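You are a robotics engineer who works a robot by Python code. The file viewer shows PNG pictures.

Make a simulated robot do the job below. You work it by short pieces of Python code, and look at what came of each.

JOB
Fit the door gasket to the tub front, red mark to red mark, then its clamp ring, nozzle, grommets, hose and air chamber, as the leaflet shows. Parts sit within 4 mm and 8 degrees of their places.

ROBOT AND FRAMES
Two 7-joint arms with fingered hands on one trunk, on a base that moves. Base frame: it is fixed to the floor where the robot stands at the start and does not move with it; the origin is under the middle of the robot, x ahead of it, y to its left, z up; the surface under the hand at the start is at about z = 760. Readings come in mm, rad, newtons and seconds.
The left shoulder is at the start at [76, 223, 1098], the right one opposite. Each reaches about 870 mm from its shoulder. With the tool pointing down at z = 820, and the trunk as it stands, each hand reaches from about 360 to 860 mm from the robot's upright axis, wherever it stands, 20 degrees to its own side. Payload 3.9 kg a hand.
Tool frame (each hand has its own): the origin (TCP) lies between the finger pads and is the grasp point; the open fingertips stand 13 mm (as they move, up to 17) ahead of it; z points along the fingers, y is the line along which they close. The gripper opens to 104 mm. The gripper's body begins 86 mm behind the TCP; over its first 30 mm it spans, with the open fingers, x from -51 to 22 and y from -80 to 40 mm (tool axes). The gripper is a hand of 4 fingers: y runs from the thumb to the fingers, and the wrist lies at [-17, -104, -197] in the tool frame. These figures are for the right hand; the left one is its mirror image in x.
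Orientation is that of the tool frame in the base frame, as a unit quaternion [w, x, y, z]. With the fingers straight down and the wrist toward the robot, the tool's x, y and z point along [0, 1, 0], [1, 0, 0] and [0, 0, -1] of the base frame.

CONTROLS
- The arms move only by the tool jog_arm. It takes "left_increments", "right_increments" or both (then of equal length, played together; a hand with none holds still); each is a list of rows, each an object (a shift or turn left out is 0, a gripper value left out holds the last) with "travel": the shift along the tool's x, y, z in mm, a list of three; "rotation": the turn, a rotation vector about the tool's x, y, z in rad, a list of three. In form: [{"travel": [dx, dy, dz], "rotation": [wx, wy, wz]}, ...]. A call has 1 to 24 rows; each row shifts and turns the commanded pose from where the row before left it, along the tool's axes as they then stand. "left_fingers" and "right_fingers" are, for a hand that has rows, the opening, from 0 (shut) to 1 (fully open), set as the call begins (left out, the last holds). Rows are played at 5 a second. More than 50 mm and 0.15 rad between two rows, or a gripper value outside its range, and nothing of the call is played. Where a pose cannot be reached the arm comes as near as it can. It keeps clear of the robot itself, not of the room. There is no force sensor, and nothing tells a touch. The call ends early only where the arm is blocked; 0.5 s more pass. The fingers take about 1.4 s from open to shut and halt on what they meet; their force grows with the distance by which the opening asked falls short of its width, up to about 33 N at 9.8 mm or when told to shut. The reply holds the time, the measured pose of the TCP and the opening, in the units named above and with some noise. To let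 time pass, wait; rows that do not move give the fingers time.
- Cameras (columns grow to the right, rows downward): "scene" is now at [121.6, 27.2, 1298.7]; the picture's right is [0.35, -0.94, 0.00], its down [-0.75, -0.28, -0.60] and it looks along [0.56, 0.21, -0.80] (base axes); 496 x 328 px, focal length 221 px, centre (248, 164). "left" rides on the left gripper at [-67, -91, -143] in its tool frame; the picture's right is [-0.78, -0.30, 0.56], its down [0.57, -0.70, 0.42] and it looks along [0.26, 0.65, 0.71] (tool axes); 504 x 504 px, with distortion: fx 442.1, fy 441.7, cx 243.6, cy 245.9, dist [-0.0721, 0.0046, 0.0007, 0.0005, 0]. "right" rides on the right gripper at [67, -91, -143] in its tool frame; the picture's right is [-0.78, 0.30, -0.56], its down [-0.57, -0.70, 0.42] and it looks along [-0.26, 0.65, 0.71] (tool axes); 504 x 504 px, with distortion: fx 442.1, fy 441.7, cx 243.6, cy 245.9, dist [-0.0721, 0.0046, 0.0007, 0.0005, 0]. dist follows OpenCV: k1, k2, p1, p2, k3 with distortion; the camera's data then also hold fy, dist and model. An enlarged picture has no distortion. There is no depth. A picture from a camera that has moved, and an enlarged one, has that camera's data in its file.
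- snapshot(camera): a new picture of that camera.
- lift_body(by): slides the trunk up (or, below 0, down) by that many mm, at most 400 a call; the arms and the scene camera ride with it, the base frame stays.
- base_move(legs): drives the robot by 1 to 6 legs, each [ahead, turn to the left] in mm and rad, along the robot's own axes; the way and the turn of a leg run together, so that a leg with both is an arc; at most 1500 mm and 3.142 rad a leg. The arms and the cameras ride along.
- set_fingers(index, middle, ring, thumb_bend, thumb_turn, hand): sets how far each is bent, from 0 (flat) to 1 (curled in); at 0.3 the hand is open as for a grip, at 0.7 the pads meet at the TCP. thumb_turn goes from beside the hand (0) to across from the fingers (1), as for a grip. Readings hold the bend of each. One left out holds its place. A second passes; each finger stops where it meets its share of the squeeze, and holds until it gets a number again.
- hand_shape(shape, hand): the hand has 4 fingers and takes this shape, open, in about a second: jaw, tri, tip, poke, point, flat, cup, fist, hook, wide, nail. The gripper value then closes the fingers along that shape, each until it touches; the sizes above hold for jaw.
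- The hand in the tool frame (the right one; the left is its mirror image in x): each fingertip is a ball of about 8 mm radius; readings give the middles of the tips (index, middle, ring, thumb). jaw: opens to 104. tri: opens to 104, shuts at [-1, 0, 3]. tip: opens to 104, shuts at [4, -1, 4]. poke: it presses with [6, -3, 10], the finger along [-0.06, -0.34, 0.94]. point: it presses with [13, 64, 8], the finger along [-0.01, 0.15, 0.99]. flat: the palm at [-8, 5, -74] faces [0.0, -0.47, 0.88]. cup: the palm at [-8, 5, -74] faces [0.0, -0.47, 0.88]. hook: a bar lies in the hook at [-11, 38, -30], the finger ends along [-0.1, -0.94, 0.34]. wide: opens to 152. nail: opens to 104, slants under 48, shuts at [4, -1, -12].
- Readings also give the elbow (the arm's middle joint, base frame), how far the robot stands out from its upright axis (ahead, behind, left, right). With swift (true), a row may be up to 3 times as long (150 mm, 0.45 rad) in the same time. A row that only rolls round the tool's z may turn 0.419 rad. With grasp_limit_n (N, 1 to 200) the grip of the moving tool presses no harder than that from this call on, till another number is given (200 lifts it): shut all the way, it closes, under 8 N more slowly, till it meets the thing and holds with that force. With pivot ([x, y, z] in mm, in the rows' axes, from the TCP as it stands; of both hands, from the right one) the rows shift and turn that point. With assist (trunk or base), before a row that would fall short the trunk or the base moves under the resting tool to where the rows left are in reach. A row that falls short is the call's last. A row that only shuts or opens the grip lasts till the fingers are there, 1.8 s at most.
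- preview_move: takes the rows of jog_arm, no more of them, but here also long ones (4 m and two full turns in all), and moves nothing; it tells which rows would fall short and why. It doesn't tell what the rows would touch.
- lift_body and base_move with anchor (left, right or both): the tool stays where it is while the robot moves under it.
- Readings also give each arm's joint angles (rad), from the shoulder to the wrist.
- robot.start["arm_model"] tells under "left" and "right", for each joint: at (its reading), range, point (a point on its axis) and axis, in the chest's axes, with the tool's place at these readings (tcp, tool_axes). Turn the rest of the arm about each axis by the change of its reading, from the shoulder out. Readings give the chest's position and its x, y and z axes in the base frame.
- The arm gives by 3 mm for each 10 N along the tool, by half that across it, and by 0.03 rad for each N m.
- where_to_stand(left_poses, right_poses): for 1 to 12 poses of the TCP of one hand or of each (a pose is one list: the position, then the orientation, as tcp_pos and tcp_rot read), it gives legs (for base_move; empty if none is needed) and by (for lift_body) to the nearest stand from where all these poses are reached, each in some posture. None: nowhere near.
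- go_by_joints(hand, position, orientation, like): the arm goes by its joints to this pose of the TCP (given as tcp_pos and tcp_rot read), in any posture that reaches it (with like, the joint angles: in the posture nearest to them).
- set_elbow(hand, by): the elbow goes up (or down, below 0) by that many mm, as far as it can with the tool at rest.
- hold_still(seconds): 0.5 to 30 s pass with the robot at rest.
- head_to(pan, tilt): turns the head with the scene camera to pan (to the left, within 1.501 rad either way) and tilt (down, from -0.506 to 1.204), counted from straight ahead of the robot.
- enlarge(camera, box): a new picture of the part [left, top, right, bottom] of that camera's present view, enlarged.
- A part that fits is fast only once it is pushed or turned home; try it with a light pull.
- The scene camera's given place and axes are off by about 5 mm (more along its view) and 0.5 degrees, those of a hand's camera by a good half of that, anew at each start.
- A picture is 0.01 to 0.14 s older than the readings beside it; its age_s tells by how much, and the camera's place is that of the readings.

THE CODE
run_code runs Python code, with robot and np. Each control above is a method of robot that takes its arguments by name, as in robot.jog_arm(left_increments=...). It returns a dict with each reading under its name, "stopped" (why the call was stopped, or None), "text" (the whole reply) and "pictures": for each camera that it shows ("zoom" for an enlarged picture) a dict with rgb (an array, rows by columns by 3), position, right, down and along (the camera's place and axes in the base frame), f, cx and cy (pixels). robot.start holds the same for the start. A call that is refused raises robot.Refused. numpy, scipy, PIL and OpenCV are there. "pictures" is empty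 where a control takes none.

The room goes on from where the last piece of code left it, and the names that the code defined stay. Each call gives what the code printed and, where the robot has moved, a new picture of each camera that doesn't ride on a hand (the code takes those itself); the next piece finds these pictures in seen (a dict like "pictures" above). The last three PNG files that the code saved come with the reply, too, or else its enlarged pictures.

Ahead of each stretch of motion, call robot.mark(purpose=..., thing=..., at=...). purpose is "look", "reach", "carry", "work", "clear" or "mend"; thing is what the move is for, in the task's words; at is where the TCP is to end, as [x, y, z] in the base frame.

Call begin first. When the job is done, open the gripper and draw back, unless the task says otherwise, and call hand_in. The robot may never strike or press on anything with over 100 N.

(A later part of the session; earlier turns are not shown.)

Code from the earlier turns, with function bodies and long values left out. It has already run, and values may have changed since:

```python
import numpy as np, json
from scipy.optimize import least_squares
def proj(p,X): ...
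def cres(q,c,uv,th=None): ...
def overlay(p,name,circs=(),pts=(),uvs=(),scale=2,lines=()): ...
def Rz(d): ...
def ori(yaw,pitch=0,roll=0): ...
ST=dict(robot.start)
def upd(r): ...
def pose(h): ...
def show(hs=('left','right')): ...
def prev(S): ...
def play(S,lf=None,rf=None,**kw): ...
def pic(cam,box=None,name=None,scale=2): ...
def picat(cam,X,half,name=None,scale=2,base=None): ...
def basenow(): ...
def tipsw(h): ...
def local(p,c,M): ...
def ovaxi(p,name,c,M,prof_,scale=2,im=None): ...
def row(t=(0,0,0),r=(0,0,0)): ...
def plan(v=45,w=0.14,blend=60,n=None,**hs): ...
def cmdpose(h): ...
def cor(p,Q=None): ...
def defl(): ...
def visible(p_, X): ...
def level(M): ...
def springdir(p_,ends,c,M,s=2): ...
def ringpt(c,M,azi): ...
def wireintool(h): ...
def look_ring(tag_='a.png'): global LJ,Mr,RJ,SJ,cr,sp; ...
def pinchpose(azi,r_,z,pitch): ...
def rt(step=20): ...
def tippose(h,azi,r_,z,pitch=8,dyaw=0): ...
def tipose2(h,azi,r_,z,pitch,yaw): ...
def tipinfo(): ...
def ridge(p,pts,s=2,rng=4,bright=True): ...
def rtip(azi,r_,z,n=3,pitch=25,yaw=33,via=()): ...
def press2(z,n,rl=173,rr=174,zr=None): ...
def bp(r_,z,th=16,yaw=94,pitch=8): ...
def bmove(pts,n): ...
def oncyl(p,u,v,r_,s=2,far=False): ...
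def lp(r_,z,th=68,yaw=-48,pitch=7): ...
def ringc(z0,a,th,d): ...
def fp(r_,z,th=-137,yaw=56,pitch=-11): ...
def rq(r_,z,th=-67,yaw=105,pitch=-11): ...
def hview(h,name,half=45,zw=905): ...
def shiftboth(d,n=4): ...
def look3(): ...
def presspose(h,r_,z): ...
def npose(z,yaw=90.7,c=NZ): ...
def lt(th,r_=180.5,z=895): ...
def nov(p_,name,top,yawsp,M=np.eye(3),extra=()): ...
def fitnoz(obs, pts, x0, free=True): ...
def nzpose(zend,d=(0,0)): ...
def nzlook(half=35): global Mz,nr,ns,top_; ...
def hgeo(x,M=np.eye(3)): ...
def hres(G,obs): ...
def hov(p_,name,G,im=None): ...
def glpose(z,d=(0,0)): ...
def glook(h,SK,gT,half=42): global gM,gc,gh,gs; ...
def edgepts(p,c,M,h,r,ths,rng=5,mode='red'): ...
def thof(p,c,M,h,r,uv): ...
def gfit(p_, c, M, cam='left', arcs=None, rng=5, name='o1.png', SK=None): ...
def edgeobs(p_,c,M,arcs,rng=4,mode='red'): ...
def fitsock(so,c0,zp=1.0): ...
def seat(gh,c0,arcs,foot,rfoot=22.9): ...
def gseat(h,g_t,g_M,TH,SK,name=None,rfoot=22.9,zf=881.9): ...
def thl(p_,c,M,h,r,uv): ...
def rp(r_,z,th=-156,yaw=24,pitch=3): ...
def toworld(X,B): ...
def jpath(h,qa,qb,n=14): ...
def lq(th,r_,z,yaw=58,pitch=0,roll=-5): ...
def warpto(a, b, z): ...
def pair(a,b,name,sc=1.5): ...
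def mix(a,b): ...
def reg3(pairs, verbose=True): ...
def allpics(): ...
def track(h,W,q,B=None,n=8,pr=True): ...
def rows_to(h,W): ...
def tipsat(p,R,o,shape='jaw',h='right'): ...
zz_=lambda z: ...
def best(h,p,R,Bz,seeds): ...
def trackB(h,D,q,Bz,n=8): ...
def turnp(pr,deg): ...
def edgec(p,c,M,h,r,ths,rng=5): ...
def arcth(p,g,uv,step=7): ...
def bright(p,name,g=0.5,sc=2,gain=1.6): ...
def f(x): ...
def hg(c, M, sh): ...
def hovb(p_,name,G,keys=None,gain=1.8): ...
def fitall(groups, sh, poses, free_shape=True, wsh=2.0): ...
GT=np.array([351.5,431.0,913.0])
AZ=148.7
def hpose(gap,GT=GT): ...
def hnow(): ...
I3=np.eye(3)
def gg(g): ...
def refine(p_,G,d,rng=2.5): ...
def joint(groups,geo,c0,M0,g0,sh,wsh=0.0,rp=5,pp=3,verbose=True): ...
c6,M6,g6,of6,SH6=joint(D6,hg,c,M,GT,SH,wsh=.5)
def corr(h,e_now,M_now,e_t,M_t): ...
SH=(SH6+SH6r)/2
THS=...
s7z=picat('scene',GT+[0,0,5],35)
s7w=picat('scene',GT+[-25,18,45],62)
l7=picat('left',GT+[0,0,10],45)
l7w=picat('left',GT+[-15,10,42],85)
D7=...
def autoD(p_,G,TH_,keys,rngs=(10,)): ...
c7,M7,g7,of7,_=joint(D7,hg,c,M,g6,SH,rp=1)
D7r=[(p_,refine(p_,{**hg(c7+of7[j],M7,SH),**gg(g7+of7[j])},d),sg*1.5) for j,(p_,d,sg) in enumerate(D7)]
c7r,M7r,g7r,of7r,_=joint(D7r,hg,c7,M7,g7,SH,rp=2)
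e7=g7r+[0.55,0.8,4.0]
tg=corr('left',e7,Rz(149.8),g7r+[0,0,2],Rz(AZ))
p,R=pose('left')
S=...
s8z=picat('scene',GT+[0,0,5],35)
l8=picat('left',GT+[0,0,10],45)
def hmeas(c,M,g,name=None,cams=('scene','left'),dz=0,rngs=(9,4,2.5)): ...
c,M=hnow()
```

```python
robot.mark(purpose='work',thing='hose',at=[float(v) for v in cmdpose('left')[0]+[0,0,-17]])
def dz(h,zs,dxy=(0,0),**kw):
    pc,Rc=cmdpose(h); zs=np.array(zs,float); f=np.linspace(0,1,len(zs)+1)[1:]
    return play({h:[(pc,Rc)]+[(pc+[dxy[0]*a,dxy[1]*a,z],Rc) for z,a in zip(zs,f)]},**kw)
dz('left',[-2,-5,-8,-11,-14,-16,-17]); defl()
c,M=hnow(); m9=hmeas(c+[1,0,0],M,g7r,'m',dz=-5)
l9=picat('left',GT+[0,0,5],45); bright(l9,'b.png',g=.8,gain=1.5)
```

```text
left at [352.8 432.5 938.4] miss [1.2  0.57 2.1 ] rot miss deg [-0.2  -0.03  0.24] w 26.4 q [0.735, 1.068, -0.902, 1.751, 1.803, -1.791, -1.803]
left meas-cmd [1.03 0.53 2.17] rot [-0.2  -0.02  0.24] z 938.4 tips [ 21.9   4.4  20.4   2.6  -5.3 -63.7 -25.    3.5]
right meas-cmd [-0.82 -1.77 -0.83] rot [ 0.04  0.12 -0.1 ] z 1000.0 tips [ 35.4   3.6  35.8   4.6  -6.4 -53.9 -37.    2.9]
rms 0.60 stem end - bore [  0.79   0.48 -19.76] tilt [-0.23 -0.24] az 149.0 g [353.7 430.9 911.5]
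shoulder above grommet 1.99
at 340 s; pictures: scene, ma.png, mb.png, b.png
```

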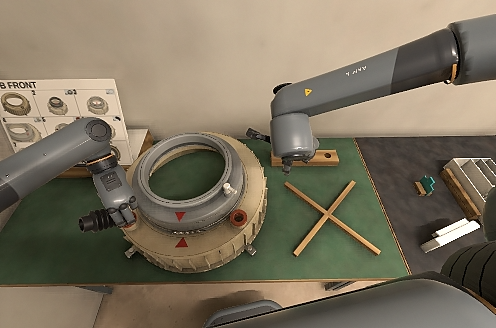

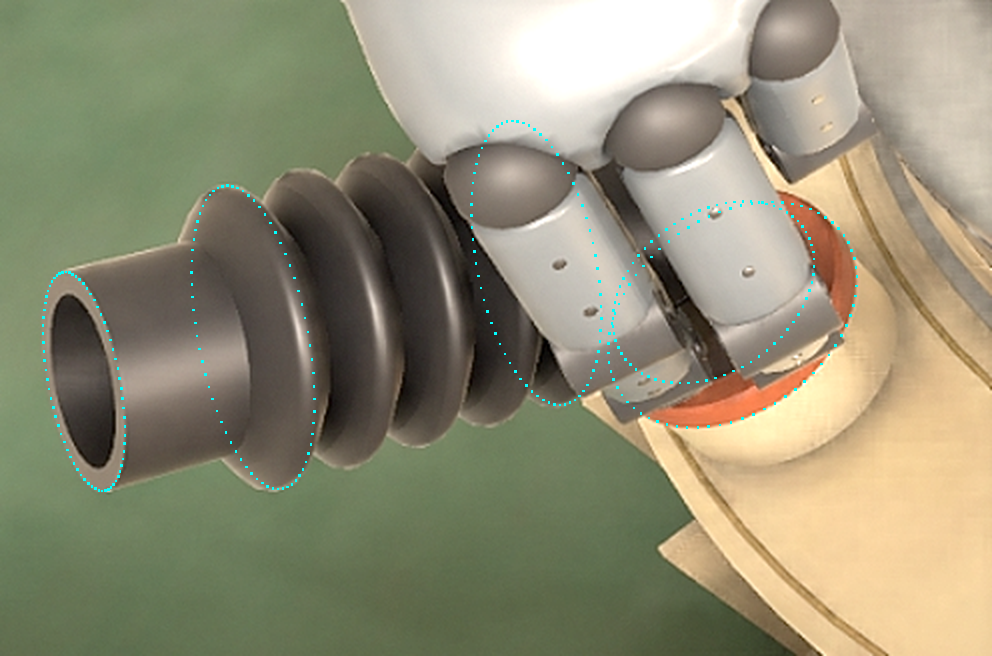

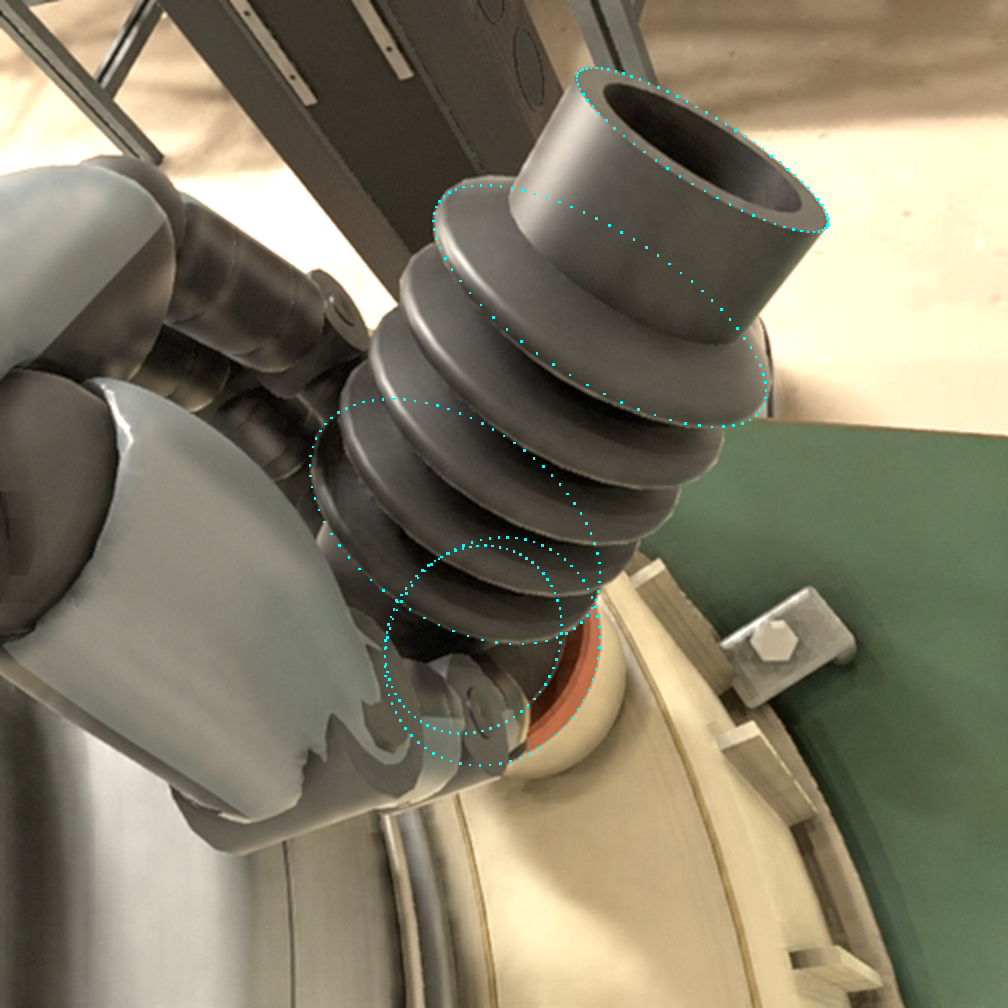

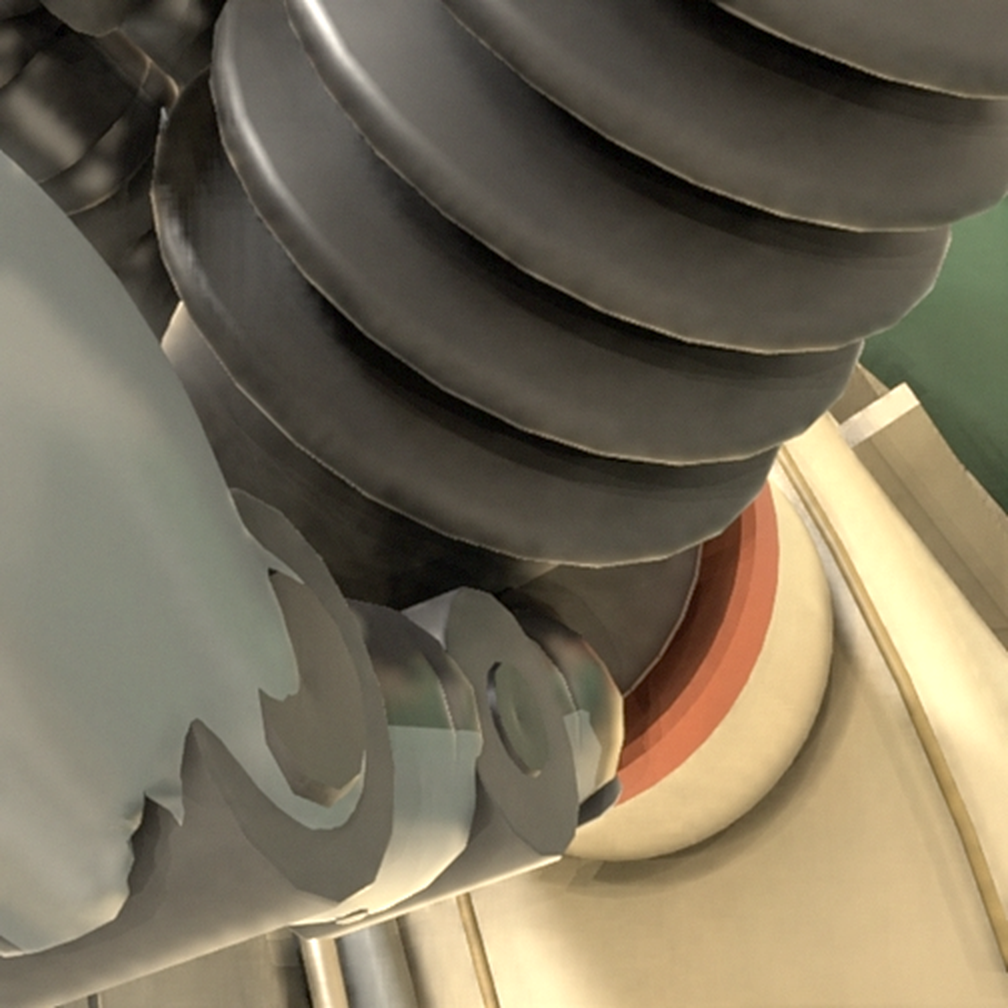

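```python
def gap_l(c,M,g):
    pp=picat('left',g+[0,0,3],30); G={**hg(c,M,SH),**gg(g)}
    tb=np.linspace(THS[2]['base'][1],THS[2]['base'][-3],10); tg_=THG
    cc=c.copy(); g2=g.copy()
    for rng in (14,5):
        eb=edgec(pp,cc,M,SH[1],SH[3],tb,rng); eg=edgepts(pp,g2,I3,-7,24,tg_,rng)
        # common axis: fit xy of both and the hose's height
        def f(x): return np.r_[cres(local(pp,np.r_[c[:2]+x[:2],c[2]+x[2]],M),(0,0,SH[1],SH[3]),eb)[0],cres(local(pp,np.r_[g[:2]+x[:2],g[2]],I3),(0,0,-7,24),eg)[0],x[:2]*.02]
        s=least_squares(f,[0,0,0],loss='soft_l1',f_scale=.2); cc=np.r_[c[:2]+s.x[:2],c[2]+s.x[2]]; g2=np.r_[g[:2]+s.x[:2],g[2]]
    print('gap by left cam %.2f'%(cc[2]+SH[1]-g2[2]),'rms %.2f'%np.sqrt((s.fun**2).mean()))
    return pp,eb,eg
c9,M9,g9,of9,_=m9
THG=arcth(l9,gg(g9+of9[1])['gl'],[(630,795),(700,735),(755,650),(778,560),(772,500)],step=4)
cA=np.r_[g9[:2],c9[2]]+of9[1]; gA=g9+of9[1]
k9,eb,eg=gap_l(cA,Rz(149),gA)
dz('left',[-2,-4,-6,-8,-8]); defl()
k10,eb,eg=gap_l(cA+[0,0,-1],Rz(149),gA); overlay(k10,'a.png',uvs=[eb,eg])
m10=hmeas(c9+[0,0,-1],M9,g7r,'m',dz=-5)
```

```text
gap by left cam 0.36 rms 0.02
left at [352.5 430.1 936.5] miss [ 0.73 -1.87  8.27] rot miss deg [ 0.01 -0.09  0.23] w 26.5 q [0.733, 1.061, -0.904, 1.742, 1.796, -1.789, -1.806]
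left meas-cmd [ 0.67 -2.2   8.35] rot [ 0.01 -0.09  0.22] z 936.5 tips [ 21.9   4.4  20.4   2.6  -5.3 -63.7 -23.9   3.5]
right meas-cmd [-1.22 -2.67 -0.03] rot [ 0.11  0.03 -0.1 ] z 1000.8 tips [ 35.4   3.6  35.8   4.6  -6.4 -53.9 -37.    2.9]
gap by left cam 1.71 rms 0.02
rms 0.75 stem end - bore [  1.13  -0.96 -21.32] tilt [-0.42 -0.51] az 147.7 g [353.7 430.7 912.8]
shoulder above grommet 0.43
at 341 s; pictures: scene, a.png, ma.png, mb.png
```

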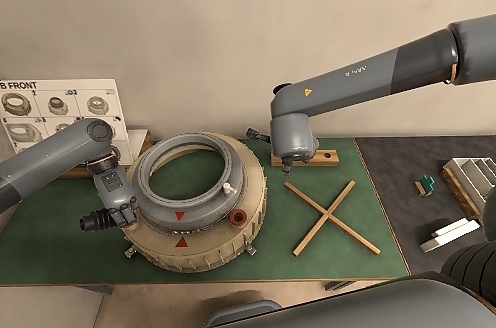

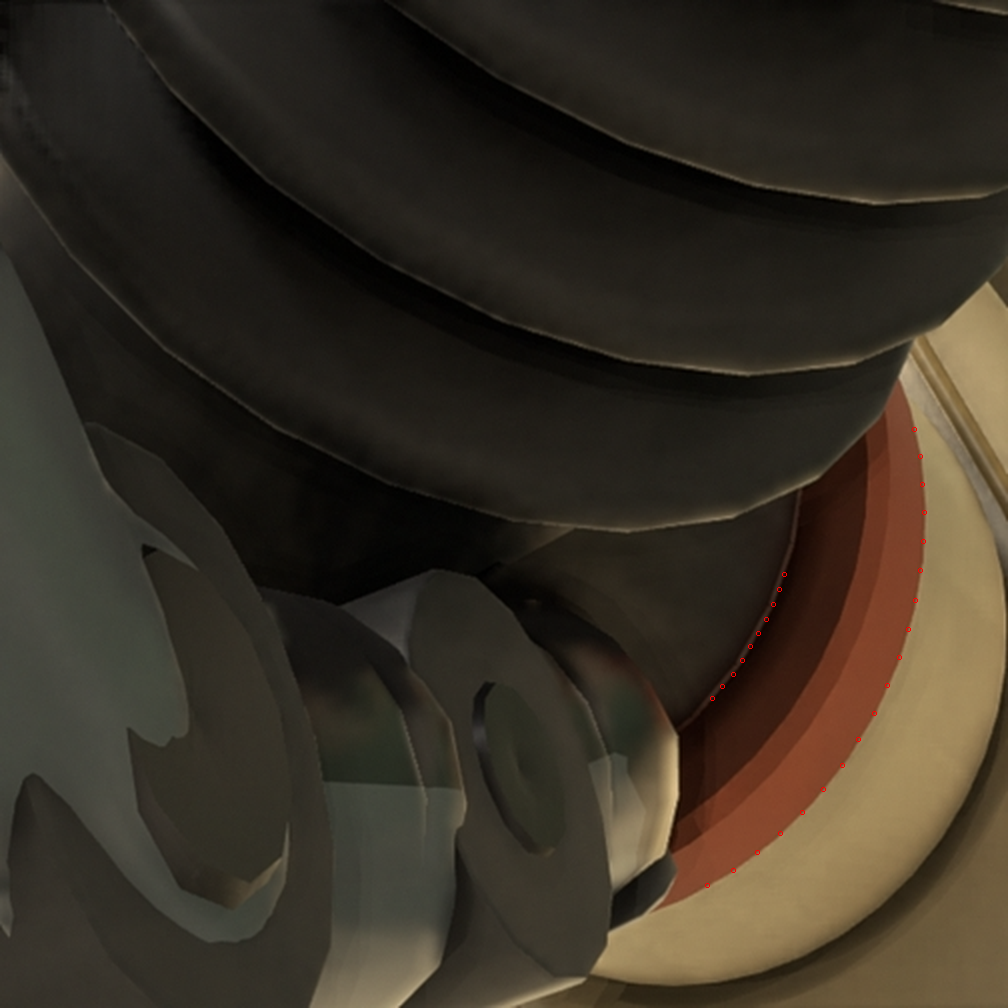

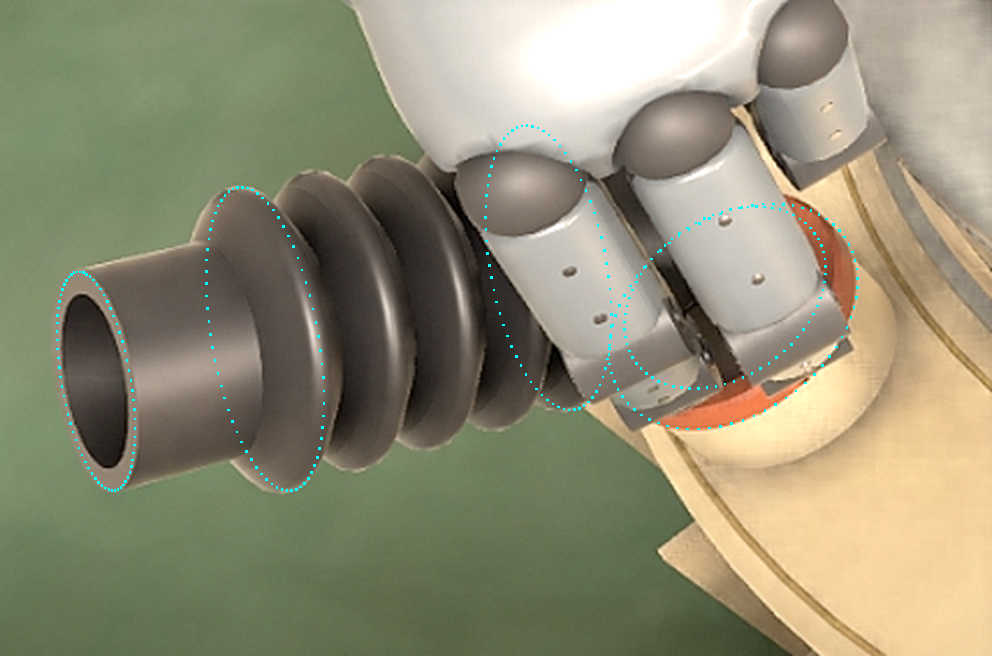

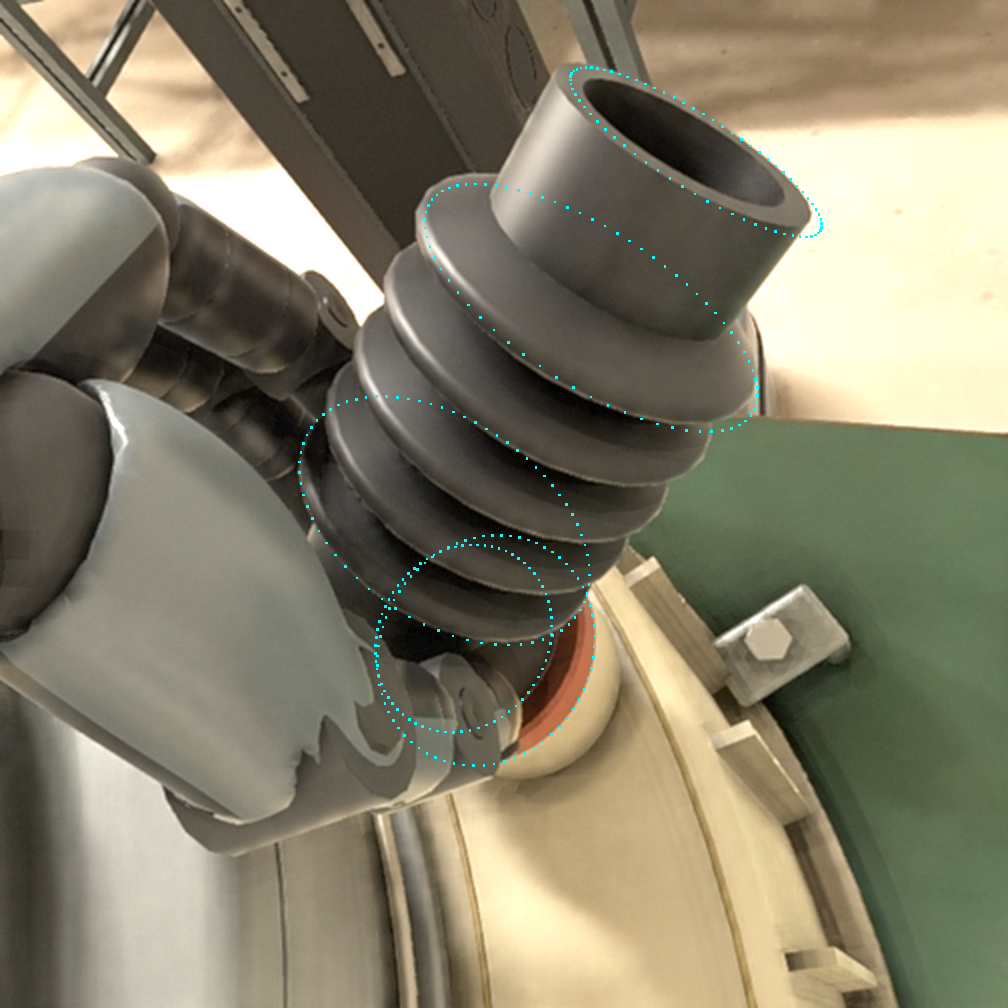

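```python
import cv2
def pshift(a,b,box):
    x0,y0,x1,y1=[int(v/2) for v in box]
    A=cv2.GaussianBlur(np.log(a['rgb'].astype(np.float32).mean(2)+10),(0,0),.8); B=cv2.GaussianBlur(np.log(b['rgb'].astype(np.float32).mean(2)+10),(0,0),.8)
    T=A[y0:y1,x0:x1]; r=cv2.matchTemplate(B,T,cv2.TM_CCOEFF_NORMED); _,mx,_,(u,v)=cv2.minMaxLoc(r)
    Wm=np.array([[1,0,u],[0,1,v]],np.float32)
    try: _,Wm=cv2.findTransformECC(T,B,Wm,cv2.MOTION_TRANSLATION,(3,100,1e-6),None,1)
    except Exception as e: pass
    return np.array([Wm[0,2]-x0,Wm[1,2]-y0])
sb=pic('scene'); q=cor(sb); cc=proj(q,GT+[-25,18,30])[0]; hh=70*q['f']/((GT-q['position'])@q['along']); BX=[cc[0]-hh*1.512,cc[1]-hh,cc[0]+hh*1.512,cc[1]+hh]
t0=pic('scene',BX,'a.png'); zc0=cmdpose('left')[0][2]
dz('left',[3,6,8,9.5,10.3,10.3]); defl()
t1=pic('scene',BX,'b.png')
print('px per mm up',proj(cor(t0),GT+[0,0,1])-proj(cor(t0),GT))
```

```text
left at [352.2 431.  937.6] miss [ 0.37 -1.3  -0.85] rot miss deg [0.08 0.13 0.34] w 26.0 q [0.733, 1.068, -0.901, 1.754, 1.801, -1.791, -1.796]
left meas-cmd [ 0.4  -0.99 -0.91] rot [0.1  0.12 0.32] z 937.6 tips [ 21.9   4.4  21.    4.   -5.3 -63.7 -23.9   3.5]
right meas-cmd [ 1.08 -1.67  0.77] rot [ 0.04  0.12 -0.1 ] z 1001.6 tips [ 35.4   3.6  35.8   4.6  -6.4 -53.9 -37.    2.9]
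px per mm up [[-1.04 -0.95]]
at 343 s; pictures: scene, a.png, b.png
```

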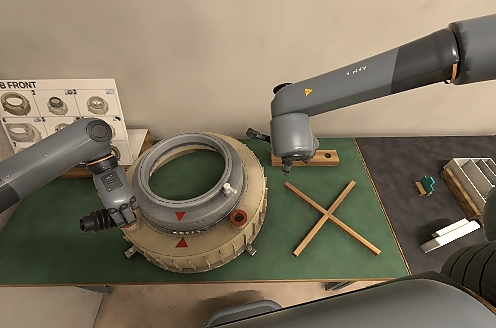

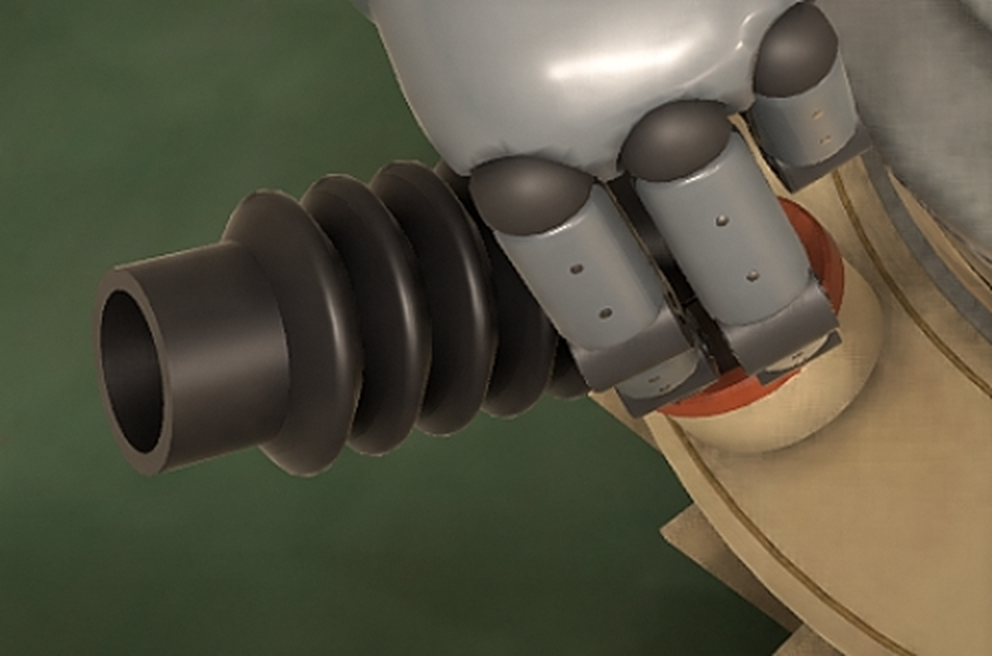

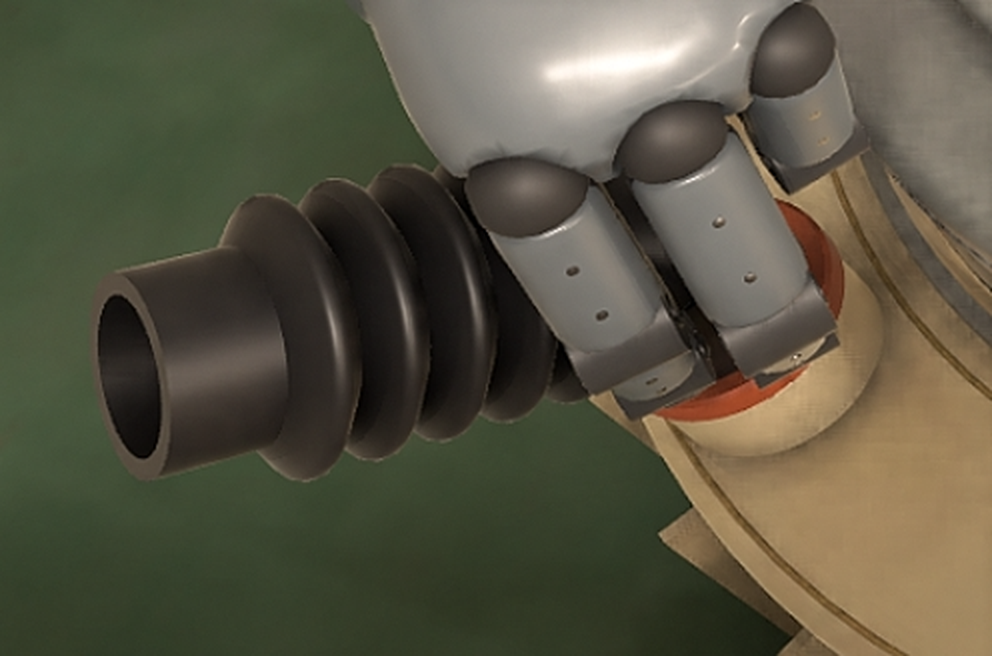

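```python
def shifts(a,b):
    t=pshift(a,b,(640,440,900,640)); 
    o={k:(pshift(a,b,bx)-t).round(2) for k,bx in dict(hose_end=(80,230,280,480),hose_r=(440,370,585,440),grom=(670,404,750,430),grom2=(812,200,860,290),hand=(540,220,640,330),sock=(700,425,860,470)).items()}
    print('tub',t.round(2),o)
shifts(t0,t1)
```

```text
tub [-0.16  2.04] {'hose_end': array([-1.03,  0.64], dtype=float32), 'hose_r': array([-0.39,  0.28], dtype=float32), 'grom': array([-0.01, -0.05], dtype=float32), 'grom2': array([-0.09, -0.63], dtype=float32), 'hand': array([-1.67, -1.16], dtype=float32), 'sock': array([-0.12,  0.08], dtype=float32)}
at 343 s; pictures: none, as the robot has not moved
```

```python
dz('left',[1,2,2]); defl()
t2=pic('scene',BX,'b.png'); shifts(t0,t2); shifts(t1,t2)
```

```text
left at [352.2 431.2 937.8] miss [ 0.4  -0.79 -2.71] rot miss deg [-0.16  0.07  0.34] w 25.8 q [0.731, 1.068, -0.901, 1.756, 1.803, -1.791, -1.796]
left meas-cmd [ 0.5  -0.58 -2.78] rot [-0.15  0.08  0.34] z 937.8 tips [ 21.9   4.4  21.4   4.2  -5.3 -63.7 -23.9   3.5]
right meas-cmd [ 1.48 -1.37  0.47] rot [ 0.04  0.12 -0.1 ] z 1001.3 tips [ 35.4   3.6  35.8   4.6  -6.4 -53.9 -37.    2.9]
tub [-0.39  2.64] {'hose_end': array([-1.32,  0.82], dtype=float32), 'hose_r': array([-0.68,  0.38], dtype=float32), 'grom': array([-0.11,  0.  ], dtype=float32), 'grom2': array([ 0.  , -0.67], dtype=float32), 'hand': array([-2.26, -1.56], dtype=float32), 'sock': array([-0.25,  0.11], dtype=float32)}
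tub [-0.26  0.59] {'hose_end': array([-0.24,  0.16], dtype=float32), 'hose_r': array([-0.22,  0.07], dtype=float32), 'grom': array([0.02, 0.  ], dtype=float32), 'grom2': array([ 0.07, -0.07], dtype=float32), 'hand': array([-0.56, -0.42], dtype=float32), 'sock': array([ 0.01, -0.05], dtype=float32)}
at 343 s; pictures: scene, b.png
```

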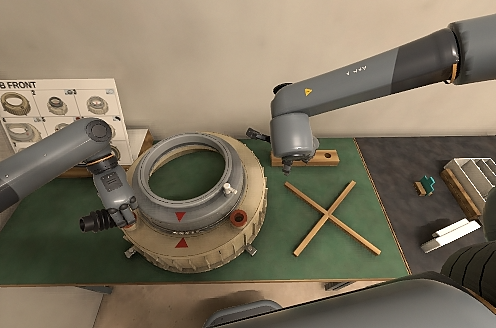

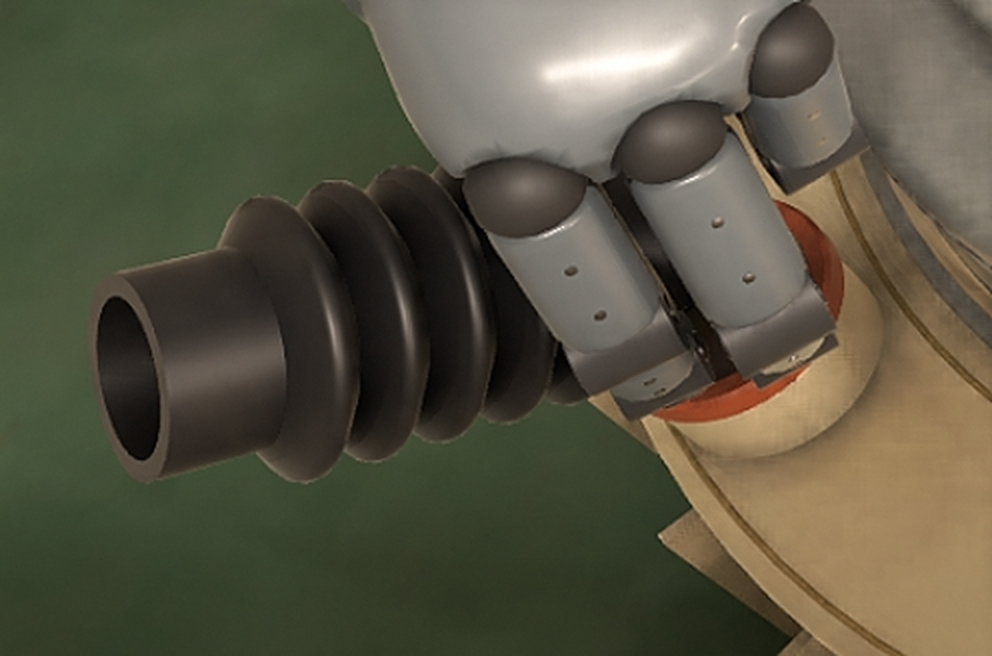

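```python
robot.mark(purpose='clear',thing='hose',at=[345.,450.,1070.])
dz('left',[-2,-3.5])
r=upd(robot.jog_arm(left_increments=[row()],left_fingers=0.62)); print(np.array(ST['left_fingertips']))
t3=pic('scene',BX,'b.png'); shifts(t0,t3)
CP=np.array([808,0.1,845.])
pc,Rc=cmdpose('left')
S=plan(left=[(pc+[2,-1,80],Rc),(np.array([345,470,1090.]),ori(-110,0,-6))],right=[(CP+[-40,3,115],ori(-3)),(CP+[-3,0,75],ori(0))],v=35,blend=40); prev(S)
q=trackB('right',[cmdpose('right'),(CP+[-3,0,75],ori(0)),(CP,ori(0))],np.array(ST['right_joint angles']),basenow())
```

```text
left at [352.1 431.1 937.5] miss [ 0.4  -0.68  0.42] rot miss deg [-0.2  -0.01  0.08] w 25.9 q [0.73, 1.068, -0.901, 1.756, 1.799, -1.791, -1.799]
[[-10.4  40.5   4. ]
 [ 11.2  39.5   4.3]
 [ 29.9  -7.4 -54.2]
 [ -0.2 -41.7   3.2]]
tub [1.03 1.88] {'hose_end': array([-0.82,  0.23], dtype=float32), 'hose_r': array([-33.3 ,   8.79], dtype=float32), 'grom': array([-250.14,   19.42], dtype=float32), 'grom2': array([0.73, 1.72], dtype=float32), 'hand': array([-6.95,  1.34], dtype=float32), 'sock': array([-340.65,   26.51], dtype=float32)}
9 rows: every row is in reach
left fingertips at the last pose, as now bent (base frame): [[322.0, 436.0, 1087.0], [341.0, 429.0, 1085.0], [381.0, 464.0, 1141.0], [359.0, 510.0, 1087.0]]
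right fingertips at the last pose, as now bent (base frame): [[840.0, 10.0, 916.0], [841.0, -11.0, 916.0], [798.0, -30.0, 974.0], [768.0, 0.0, 917.0]]
   [805.   0. 920.] 0 0.7 [ 1.25  1.18 -1.63  1.4  -2.16  0.81 -1.79] elbow [ 541. -255. 1305.] wrist [ 701.  -17. 1117.]
   [808.   0. 845.] 0 0.63 [ 1.17  1.02 -1.68  1.21 -2.23  0.7  -1.71] elbow [ 547. -225. 1265.] wrist [ 704.  -17. 1042.]
  min 0.45
at 346 s; pictures: scene, b.png
```

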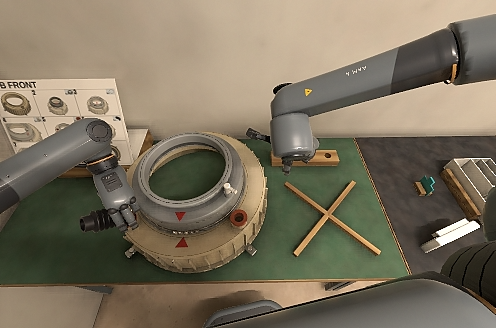

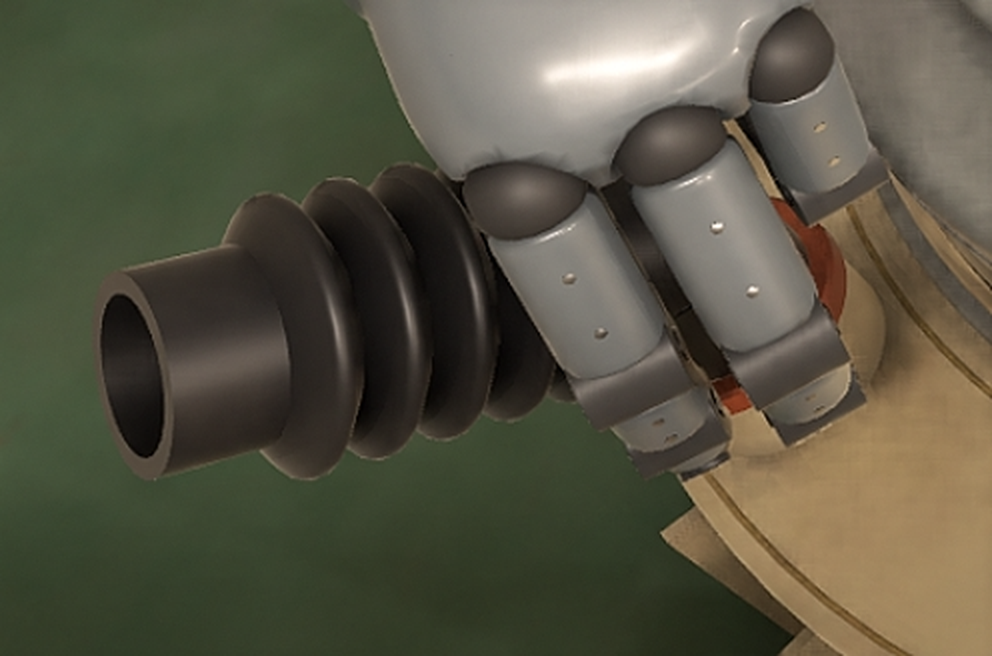

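```python
S=plan(left=[(pc+[2,-1,80],Rc),(np.array([345,470,1090.]),ori(-110,0,-6))],right=[(CP+[-40,3,115],ori(-3)),(CP+[-3,0,75],ori(0))],n=11,blend=40)
robot.mark(purpose='reach',thing='air chamber',at=[float(v) for v in CP])
play(S,rf=0.62); show()
CPF=[(0,18),(70,18),(70,13),(87,3.5)]
rc1=picat('right',np.array([808,0,835.]),65); ovaxi(rc1,'a.png',np.array([808,0.1,792]),I3,CPF)
sh1=picat('scene',GT+[-25,18,30],70,'b.png')
sc1=picat('scene',np.array([808,0,835.]),65); ovaxi(sc1,'c.png',np.array([808,0.1,792]),I3,CPF)
```

```text
left at [ 343.9  467.7 1090.1] miss [-1.1 -2.3  0.1] rot miss deg [0.   0.05 0.06] w 65.4 q [0.881, 1.36, -0.752, 1.806, 2.185, -1.848, -1.623]
right at [803.3  -1.  920.4] miss [-1.7 -1.1  0.4] rot miss deg [-0.08  0.24  0.  ] w 62.1 q [1.466, 1.131, -1.944, 1.389, -2.058, 0.705, -1.695]
left [ 343.9  467.7 1090.1] ypr [-109.94   -0.02   -6.05] w 65.4 q [0.881, 1.36, -0.752, 1.806, 2.185, -1.848, -1.623] elbow [64.9, 522.2, 1294.6]
right [803.3  -1.  920.4] ypr [-0.    0.24 -0.08] w 62.1 q [1.466, 1.131, -1.944, 1.389, -2.058, 0.705, -1.695] elbow [547.7, -230.2, 1338.1]
base [88.8, -2.9, 0.471] chest [87.7, -2.3, 1294.3] t 348.9
at 349 s; pictures: scene, a.png, b.png, c.png
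```

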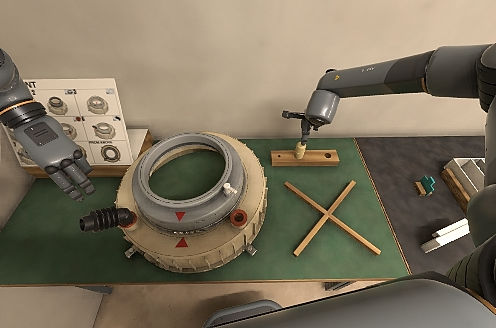

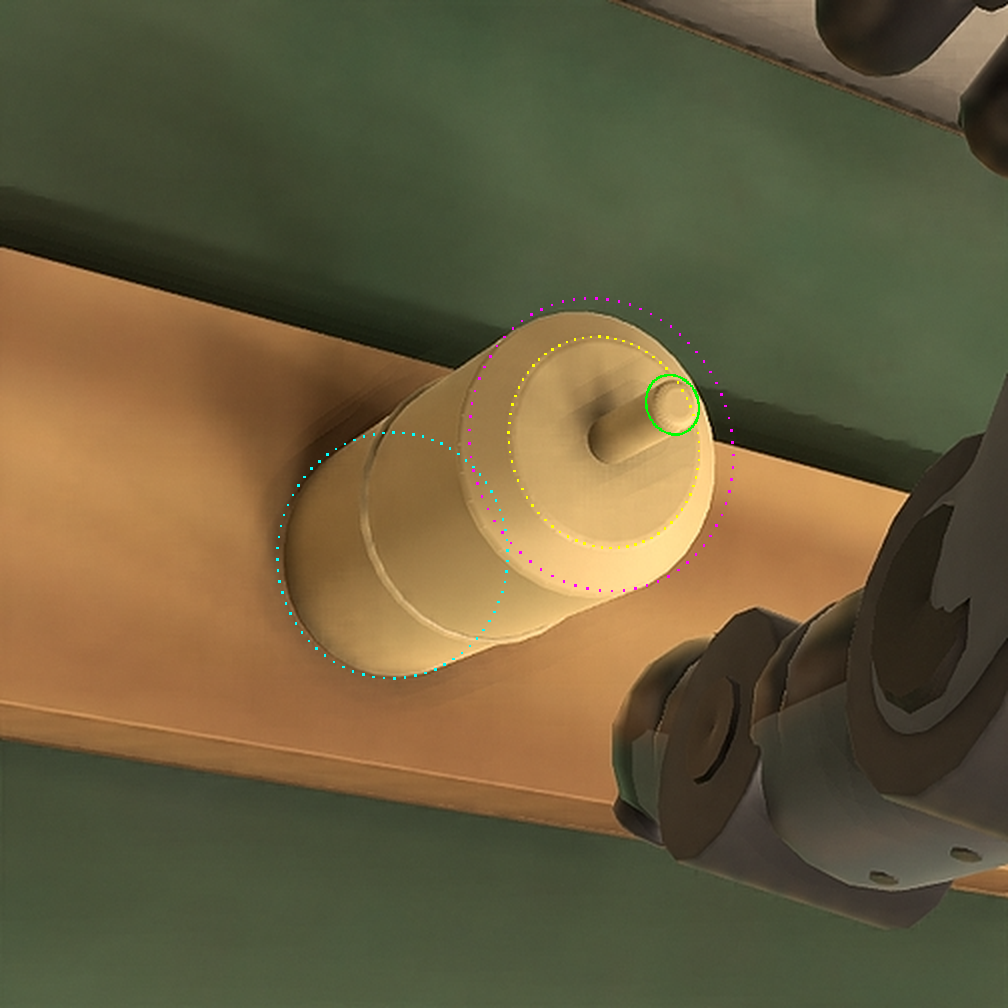

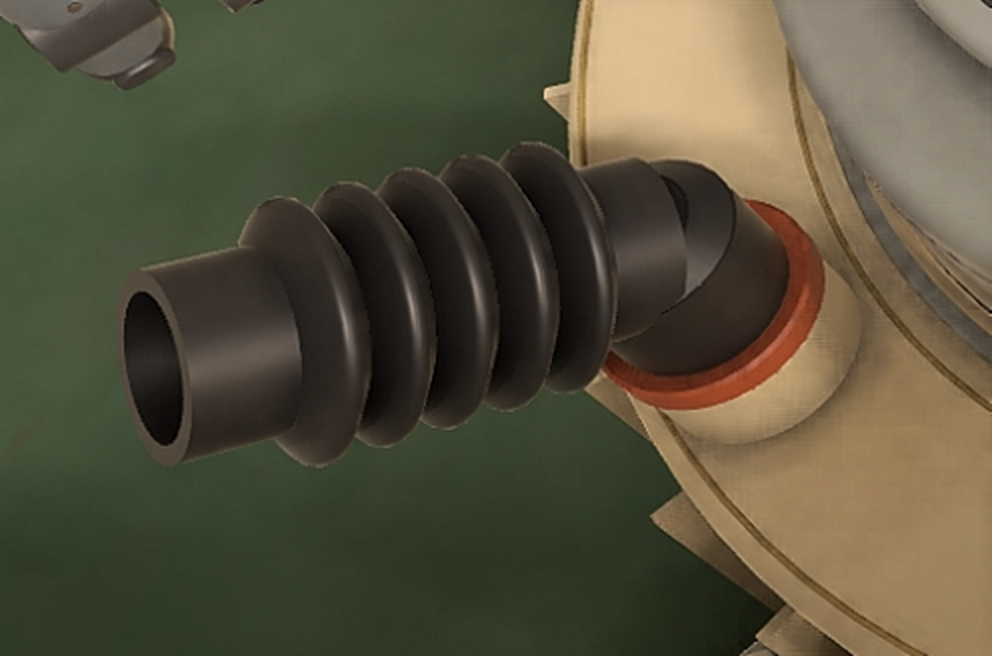

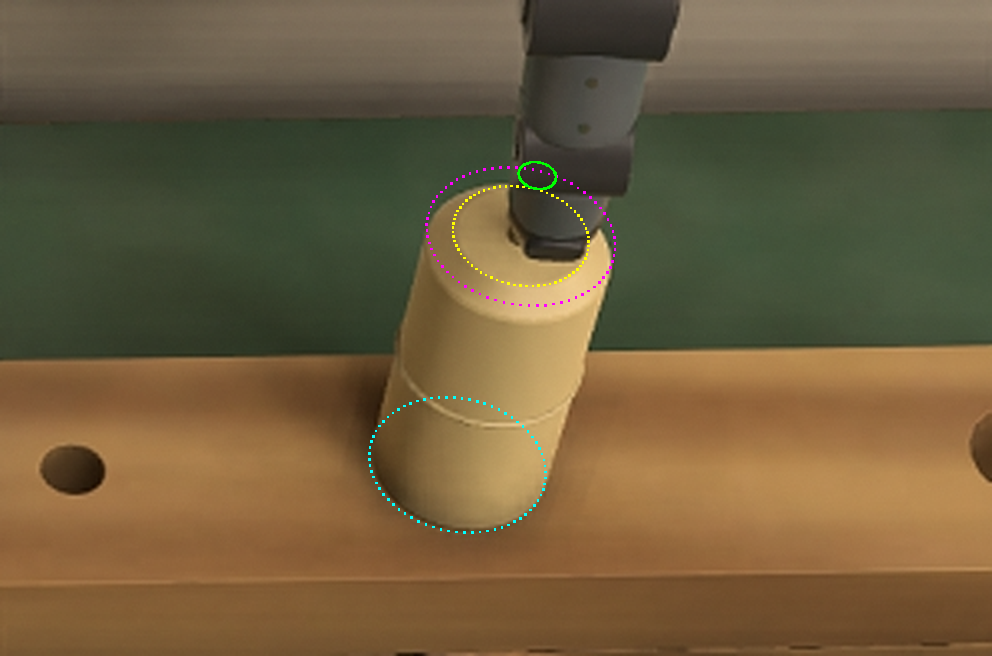

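```python
# shape: r, hseam, rseam, hshoulder, htop, rtop, hnip, rnip, hstem, rstem
CS0=np.array([18,35,18.3,65.5,70,12.8,87,2.8,-22,12.7])
def cg(c,M,s): return dict(base=(c,M,0,s[0]),seam=(c,M,s[1],s[2]),sho=(c,M,s[3],s[0]),top=(c,M,s[4],s[5]),nip=(c,M,s[6],s[7]),stem=(c,M,s[8],s[9]))
DC=[(rc1,{'base':[(300,490),(286,540),(292,600),(330,655),(385,677),(430,672)],'seam':[(430,383),(385,425),(362,490),(372,560),(420,620),(480,642),(540,632)],'sho':[(490,352),(463,420),(472,510),(520,572),(590,597),(660,578),(705,520),(712,430),(670,350),(590,312),(530,322)],'top':[(590,340),(530,370),(512,430),(520,480),(560,535),(615,547),(680,510)],'nip':[(655,405),(675,382),(696,408),(677,430)]},.3),
(sc1,{'base':[(375,470),(400,508),(460,529),(520,515),(545,480)],'seam':[(400,365),(440,410),(500,426),(560,410),(583,375)],'sho':[(500,185),(445,202),(425,240),(450,295),(520,324),(580,308),(611,265)],'top':[(455,235),(480,272),(530,286),(575,270)]},.4)]
cc0=np.array([808,0.1,792.])
cC,MC,_,ofC,CS=joint(DC,cg,cc0,I3,GT,CS0,wsh=2,rp=.5); print(cC,CS.round(2),ofC.round(2))
hovb(rc1,'a.png',cg(cC+ofC[0],MC,CS),gain=1.0)
print(pose('right')[0]-cmdpose('right')[0], np.array(ST['right_fingertips']))
lf2=pic('scene',[88,135,133,170],'b.png')
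```

```text
rms 0.47 stem end - bore [ 456.91 -431.31 -142.85] tilt [-0.12  0.1 ] az 0.0 g [351.5 431.  913. ]
[808.36  -0.27 792.15] [ 17.83  34.14  18.5   64.79  69.14  12.83  86.7    2.78 -22.    12.7 ] [[-0.02 -0.16  0.03]
 [ 0.11  0.07  0.01]]
[-1.51 -1.4   0.76] [[ 10.2  39.9   3.8]
 [-11.7  40.2   4.4]
 [-30.5  -6.4 -53.9]
 [ -2.3 -40.8   2.6]]
at 349 s; pictures: scene, a.png, b.png
```

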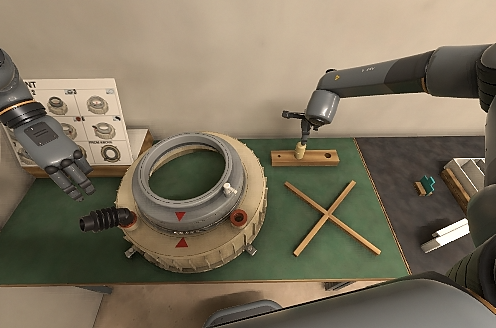

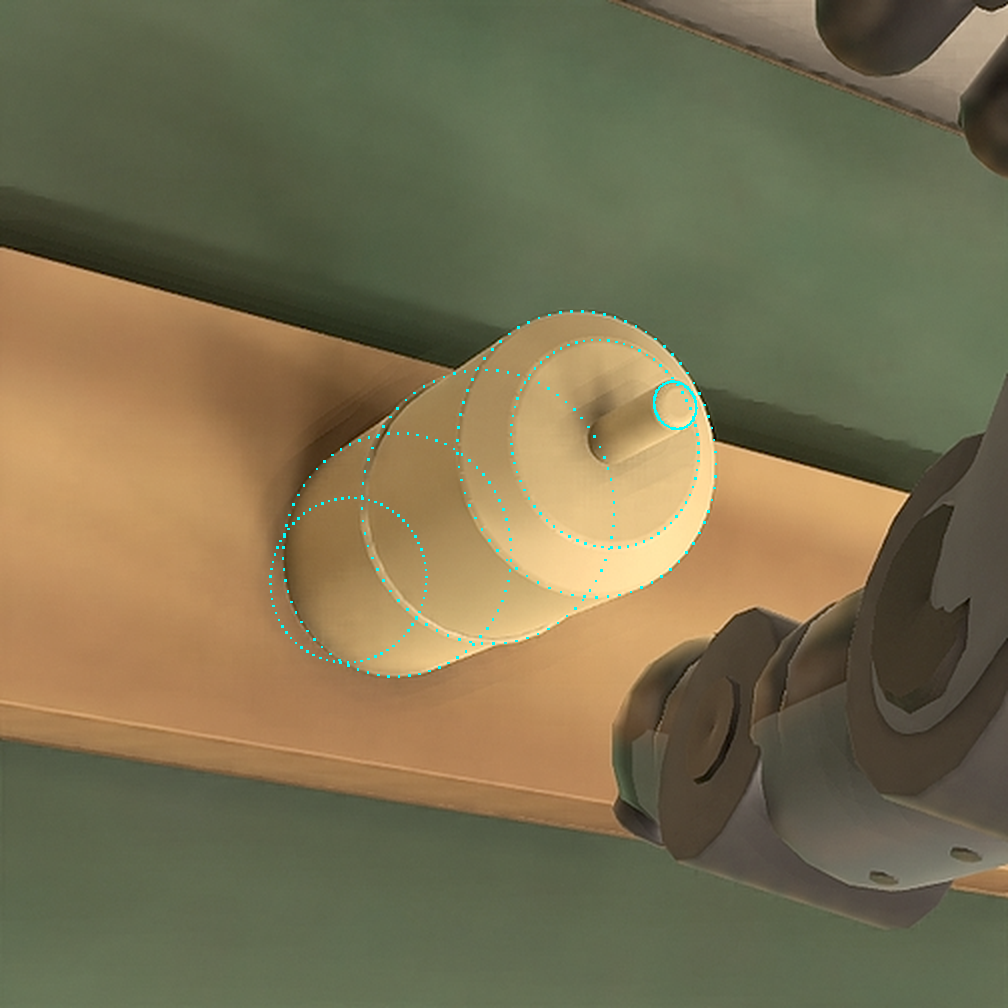

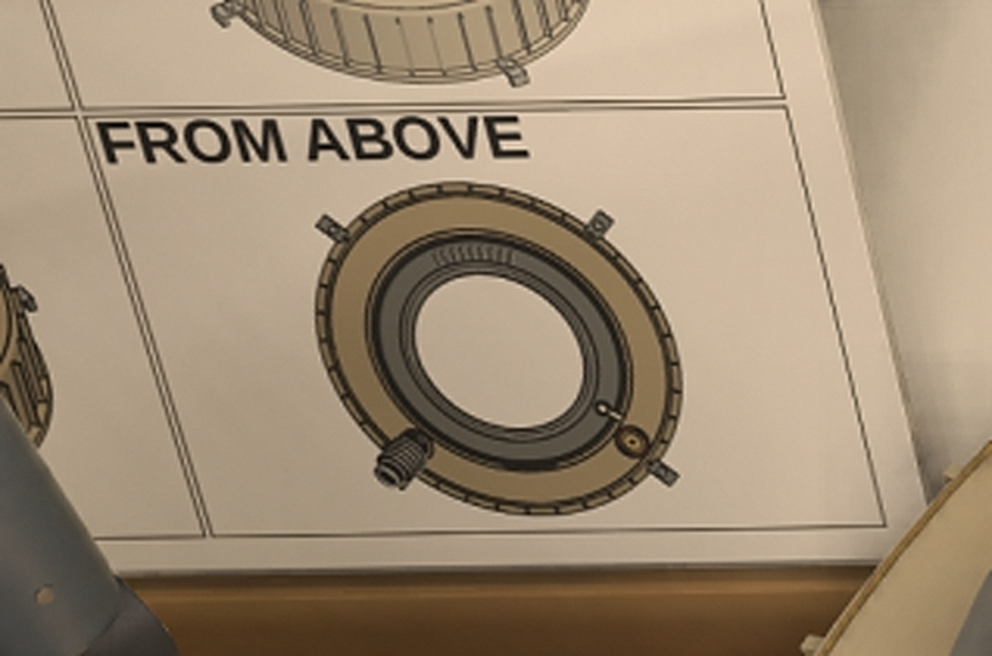

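```python
CP=np.array([808.1,1.8,843.])
robot.mark(purpose='reach',thing='air chamber',at=[float(v) for v in CP])
S=plan(right=[(CP+[-0.3,0,35],ori(0)),(CP,ori(0))],v=25,blend=20); play(S)
rc2=picat('right',np.array([808,0,825.]),65); hovb(rc2,'a.png',cg(cC,MC,CS),gain=1.0); print(tipsw('right'))
```

```text
right at [807.8   1.  842.5] miss [-0.3 -0.8 -0.5] rot miss deg [-0.16  0.    0.  ] w 62.1 q [1.335, 0.96, -1.967, 1.192, -2.131, 0.604, -1.595]
[[847.7   11.19 838.67]
 [848.   -10.71 838.13]
 [801.4  -29.35 896.49]
 [767.    -1.31 839.91]]
at 350 s; pictures: scene, a.png
```

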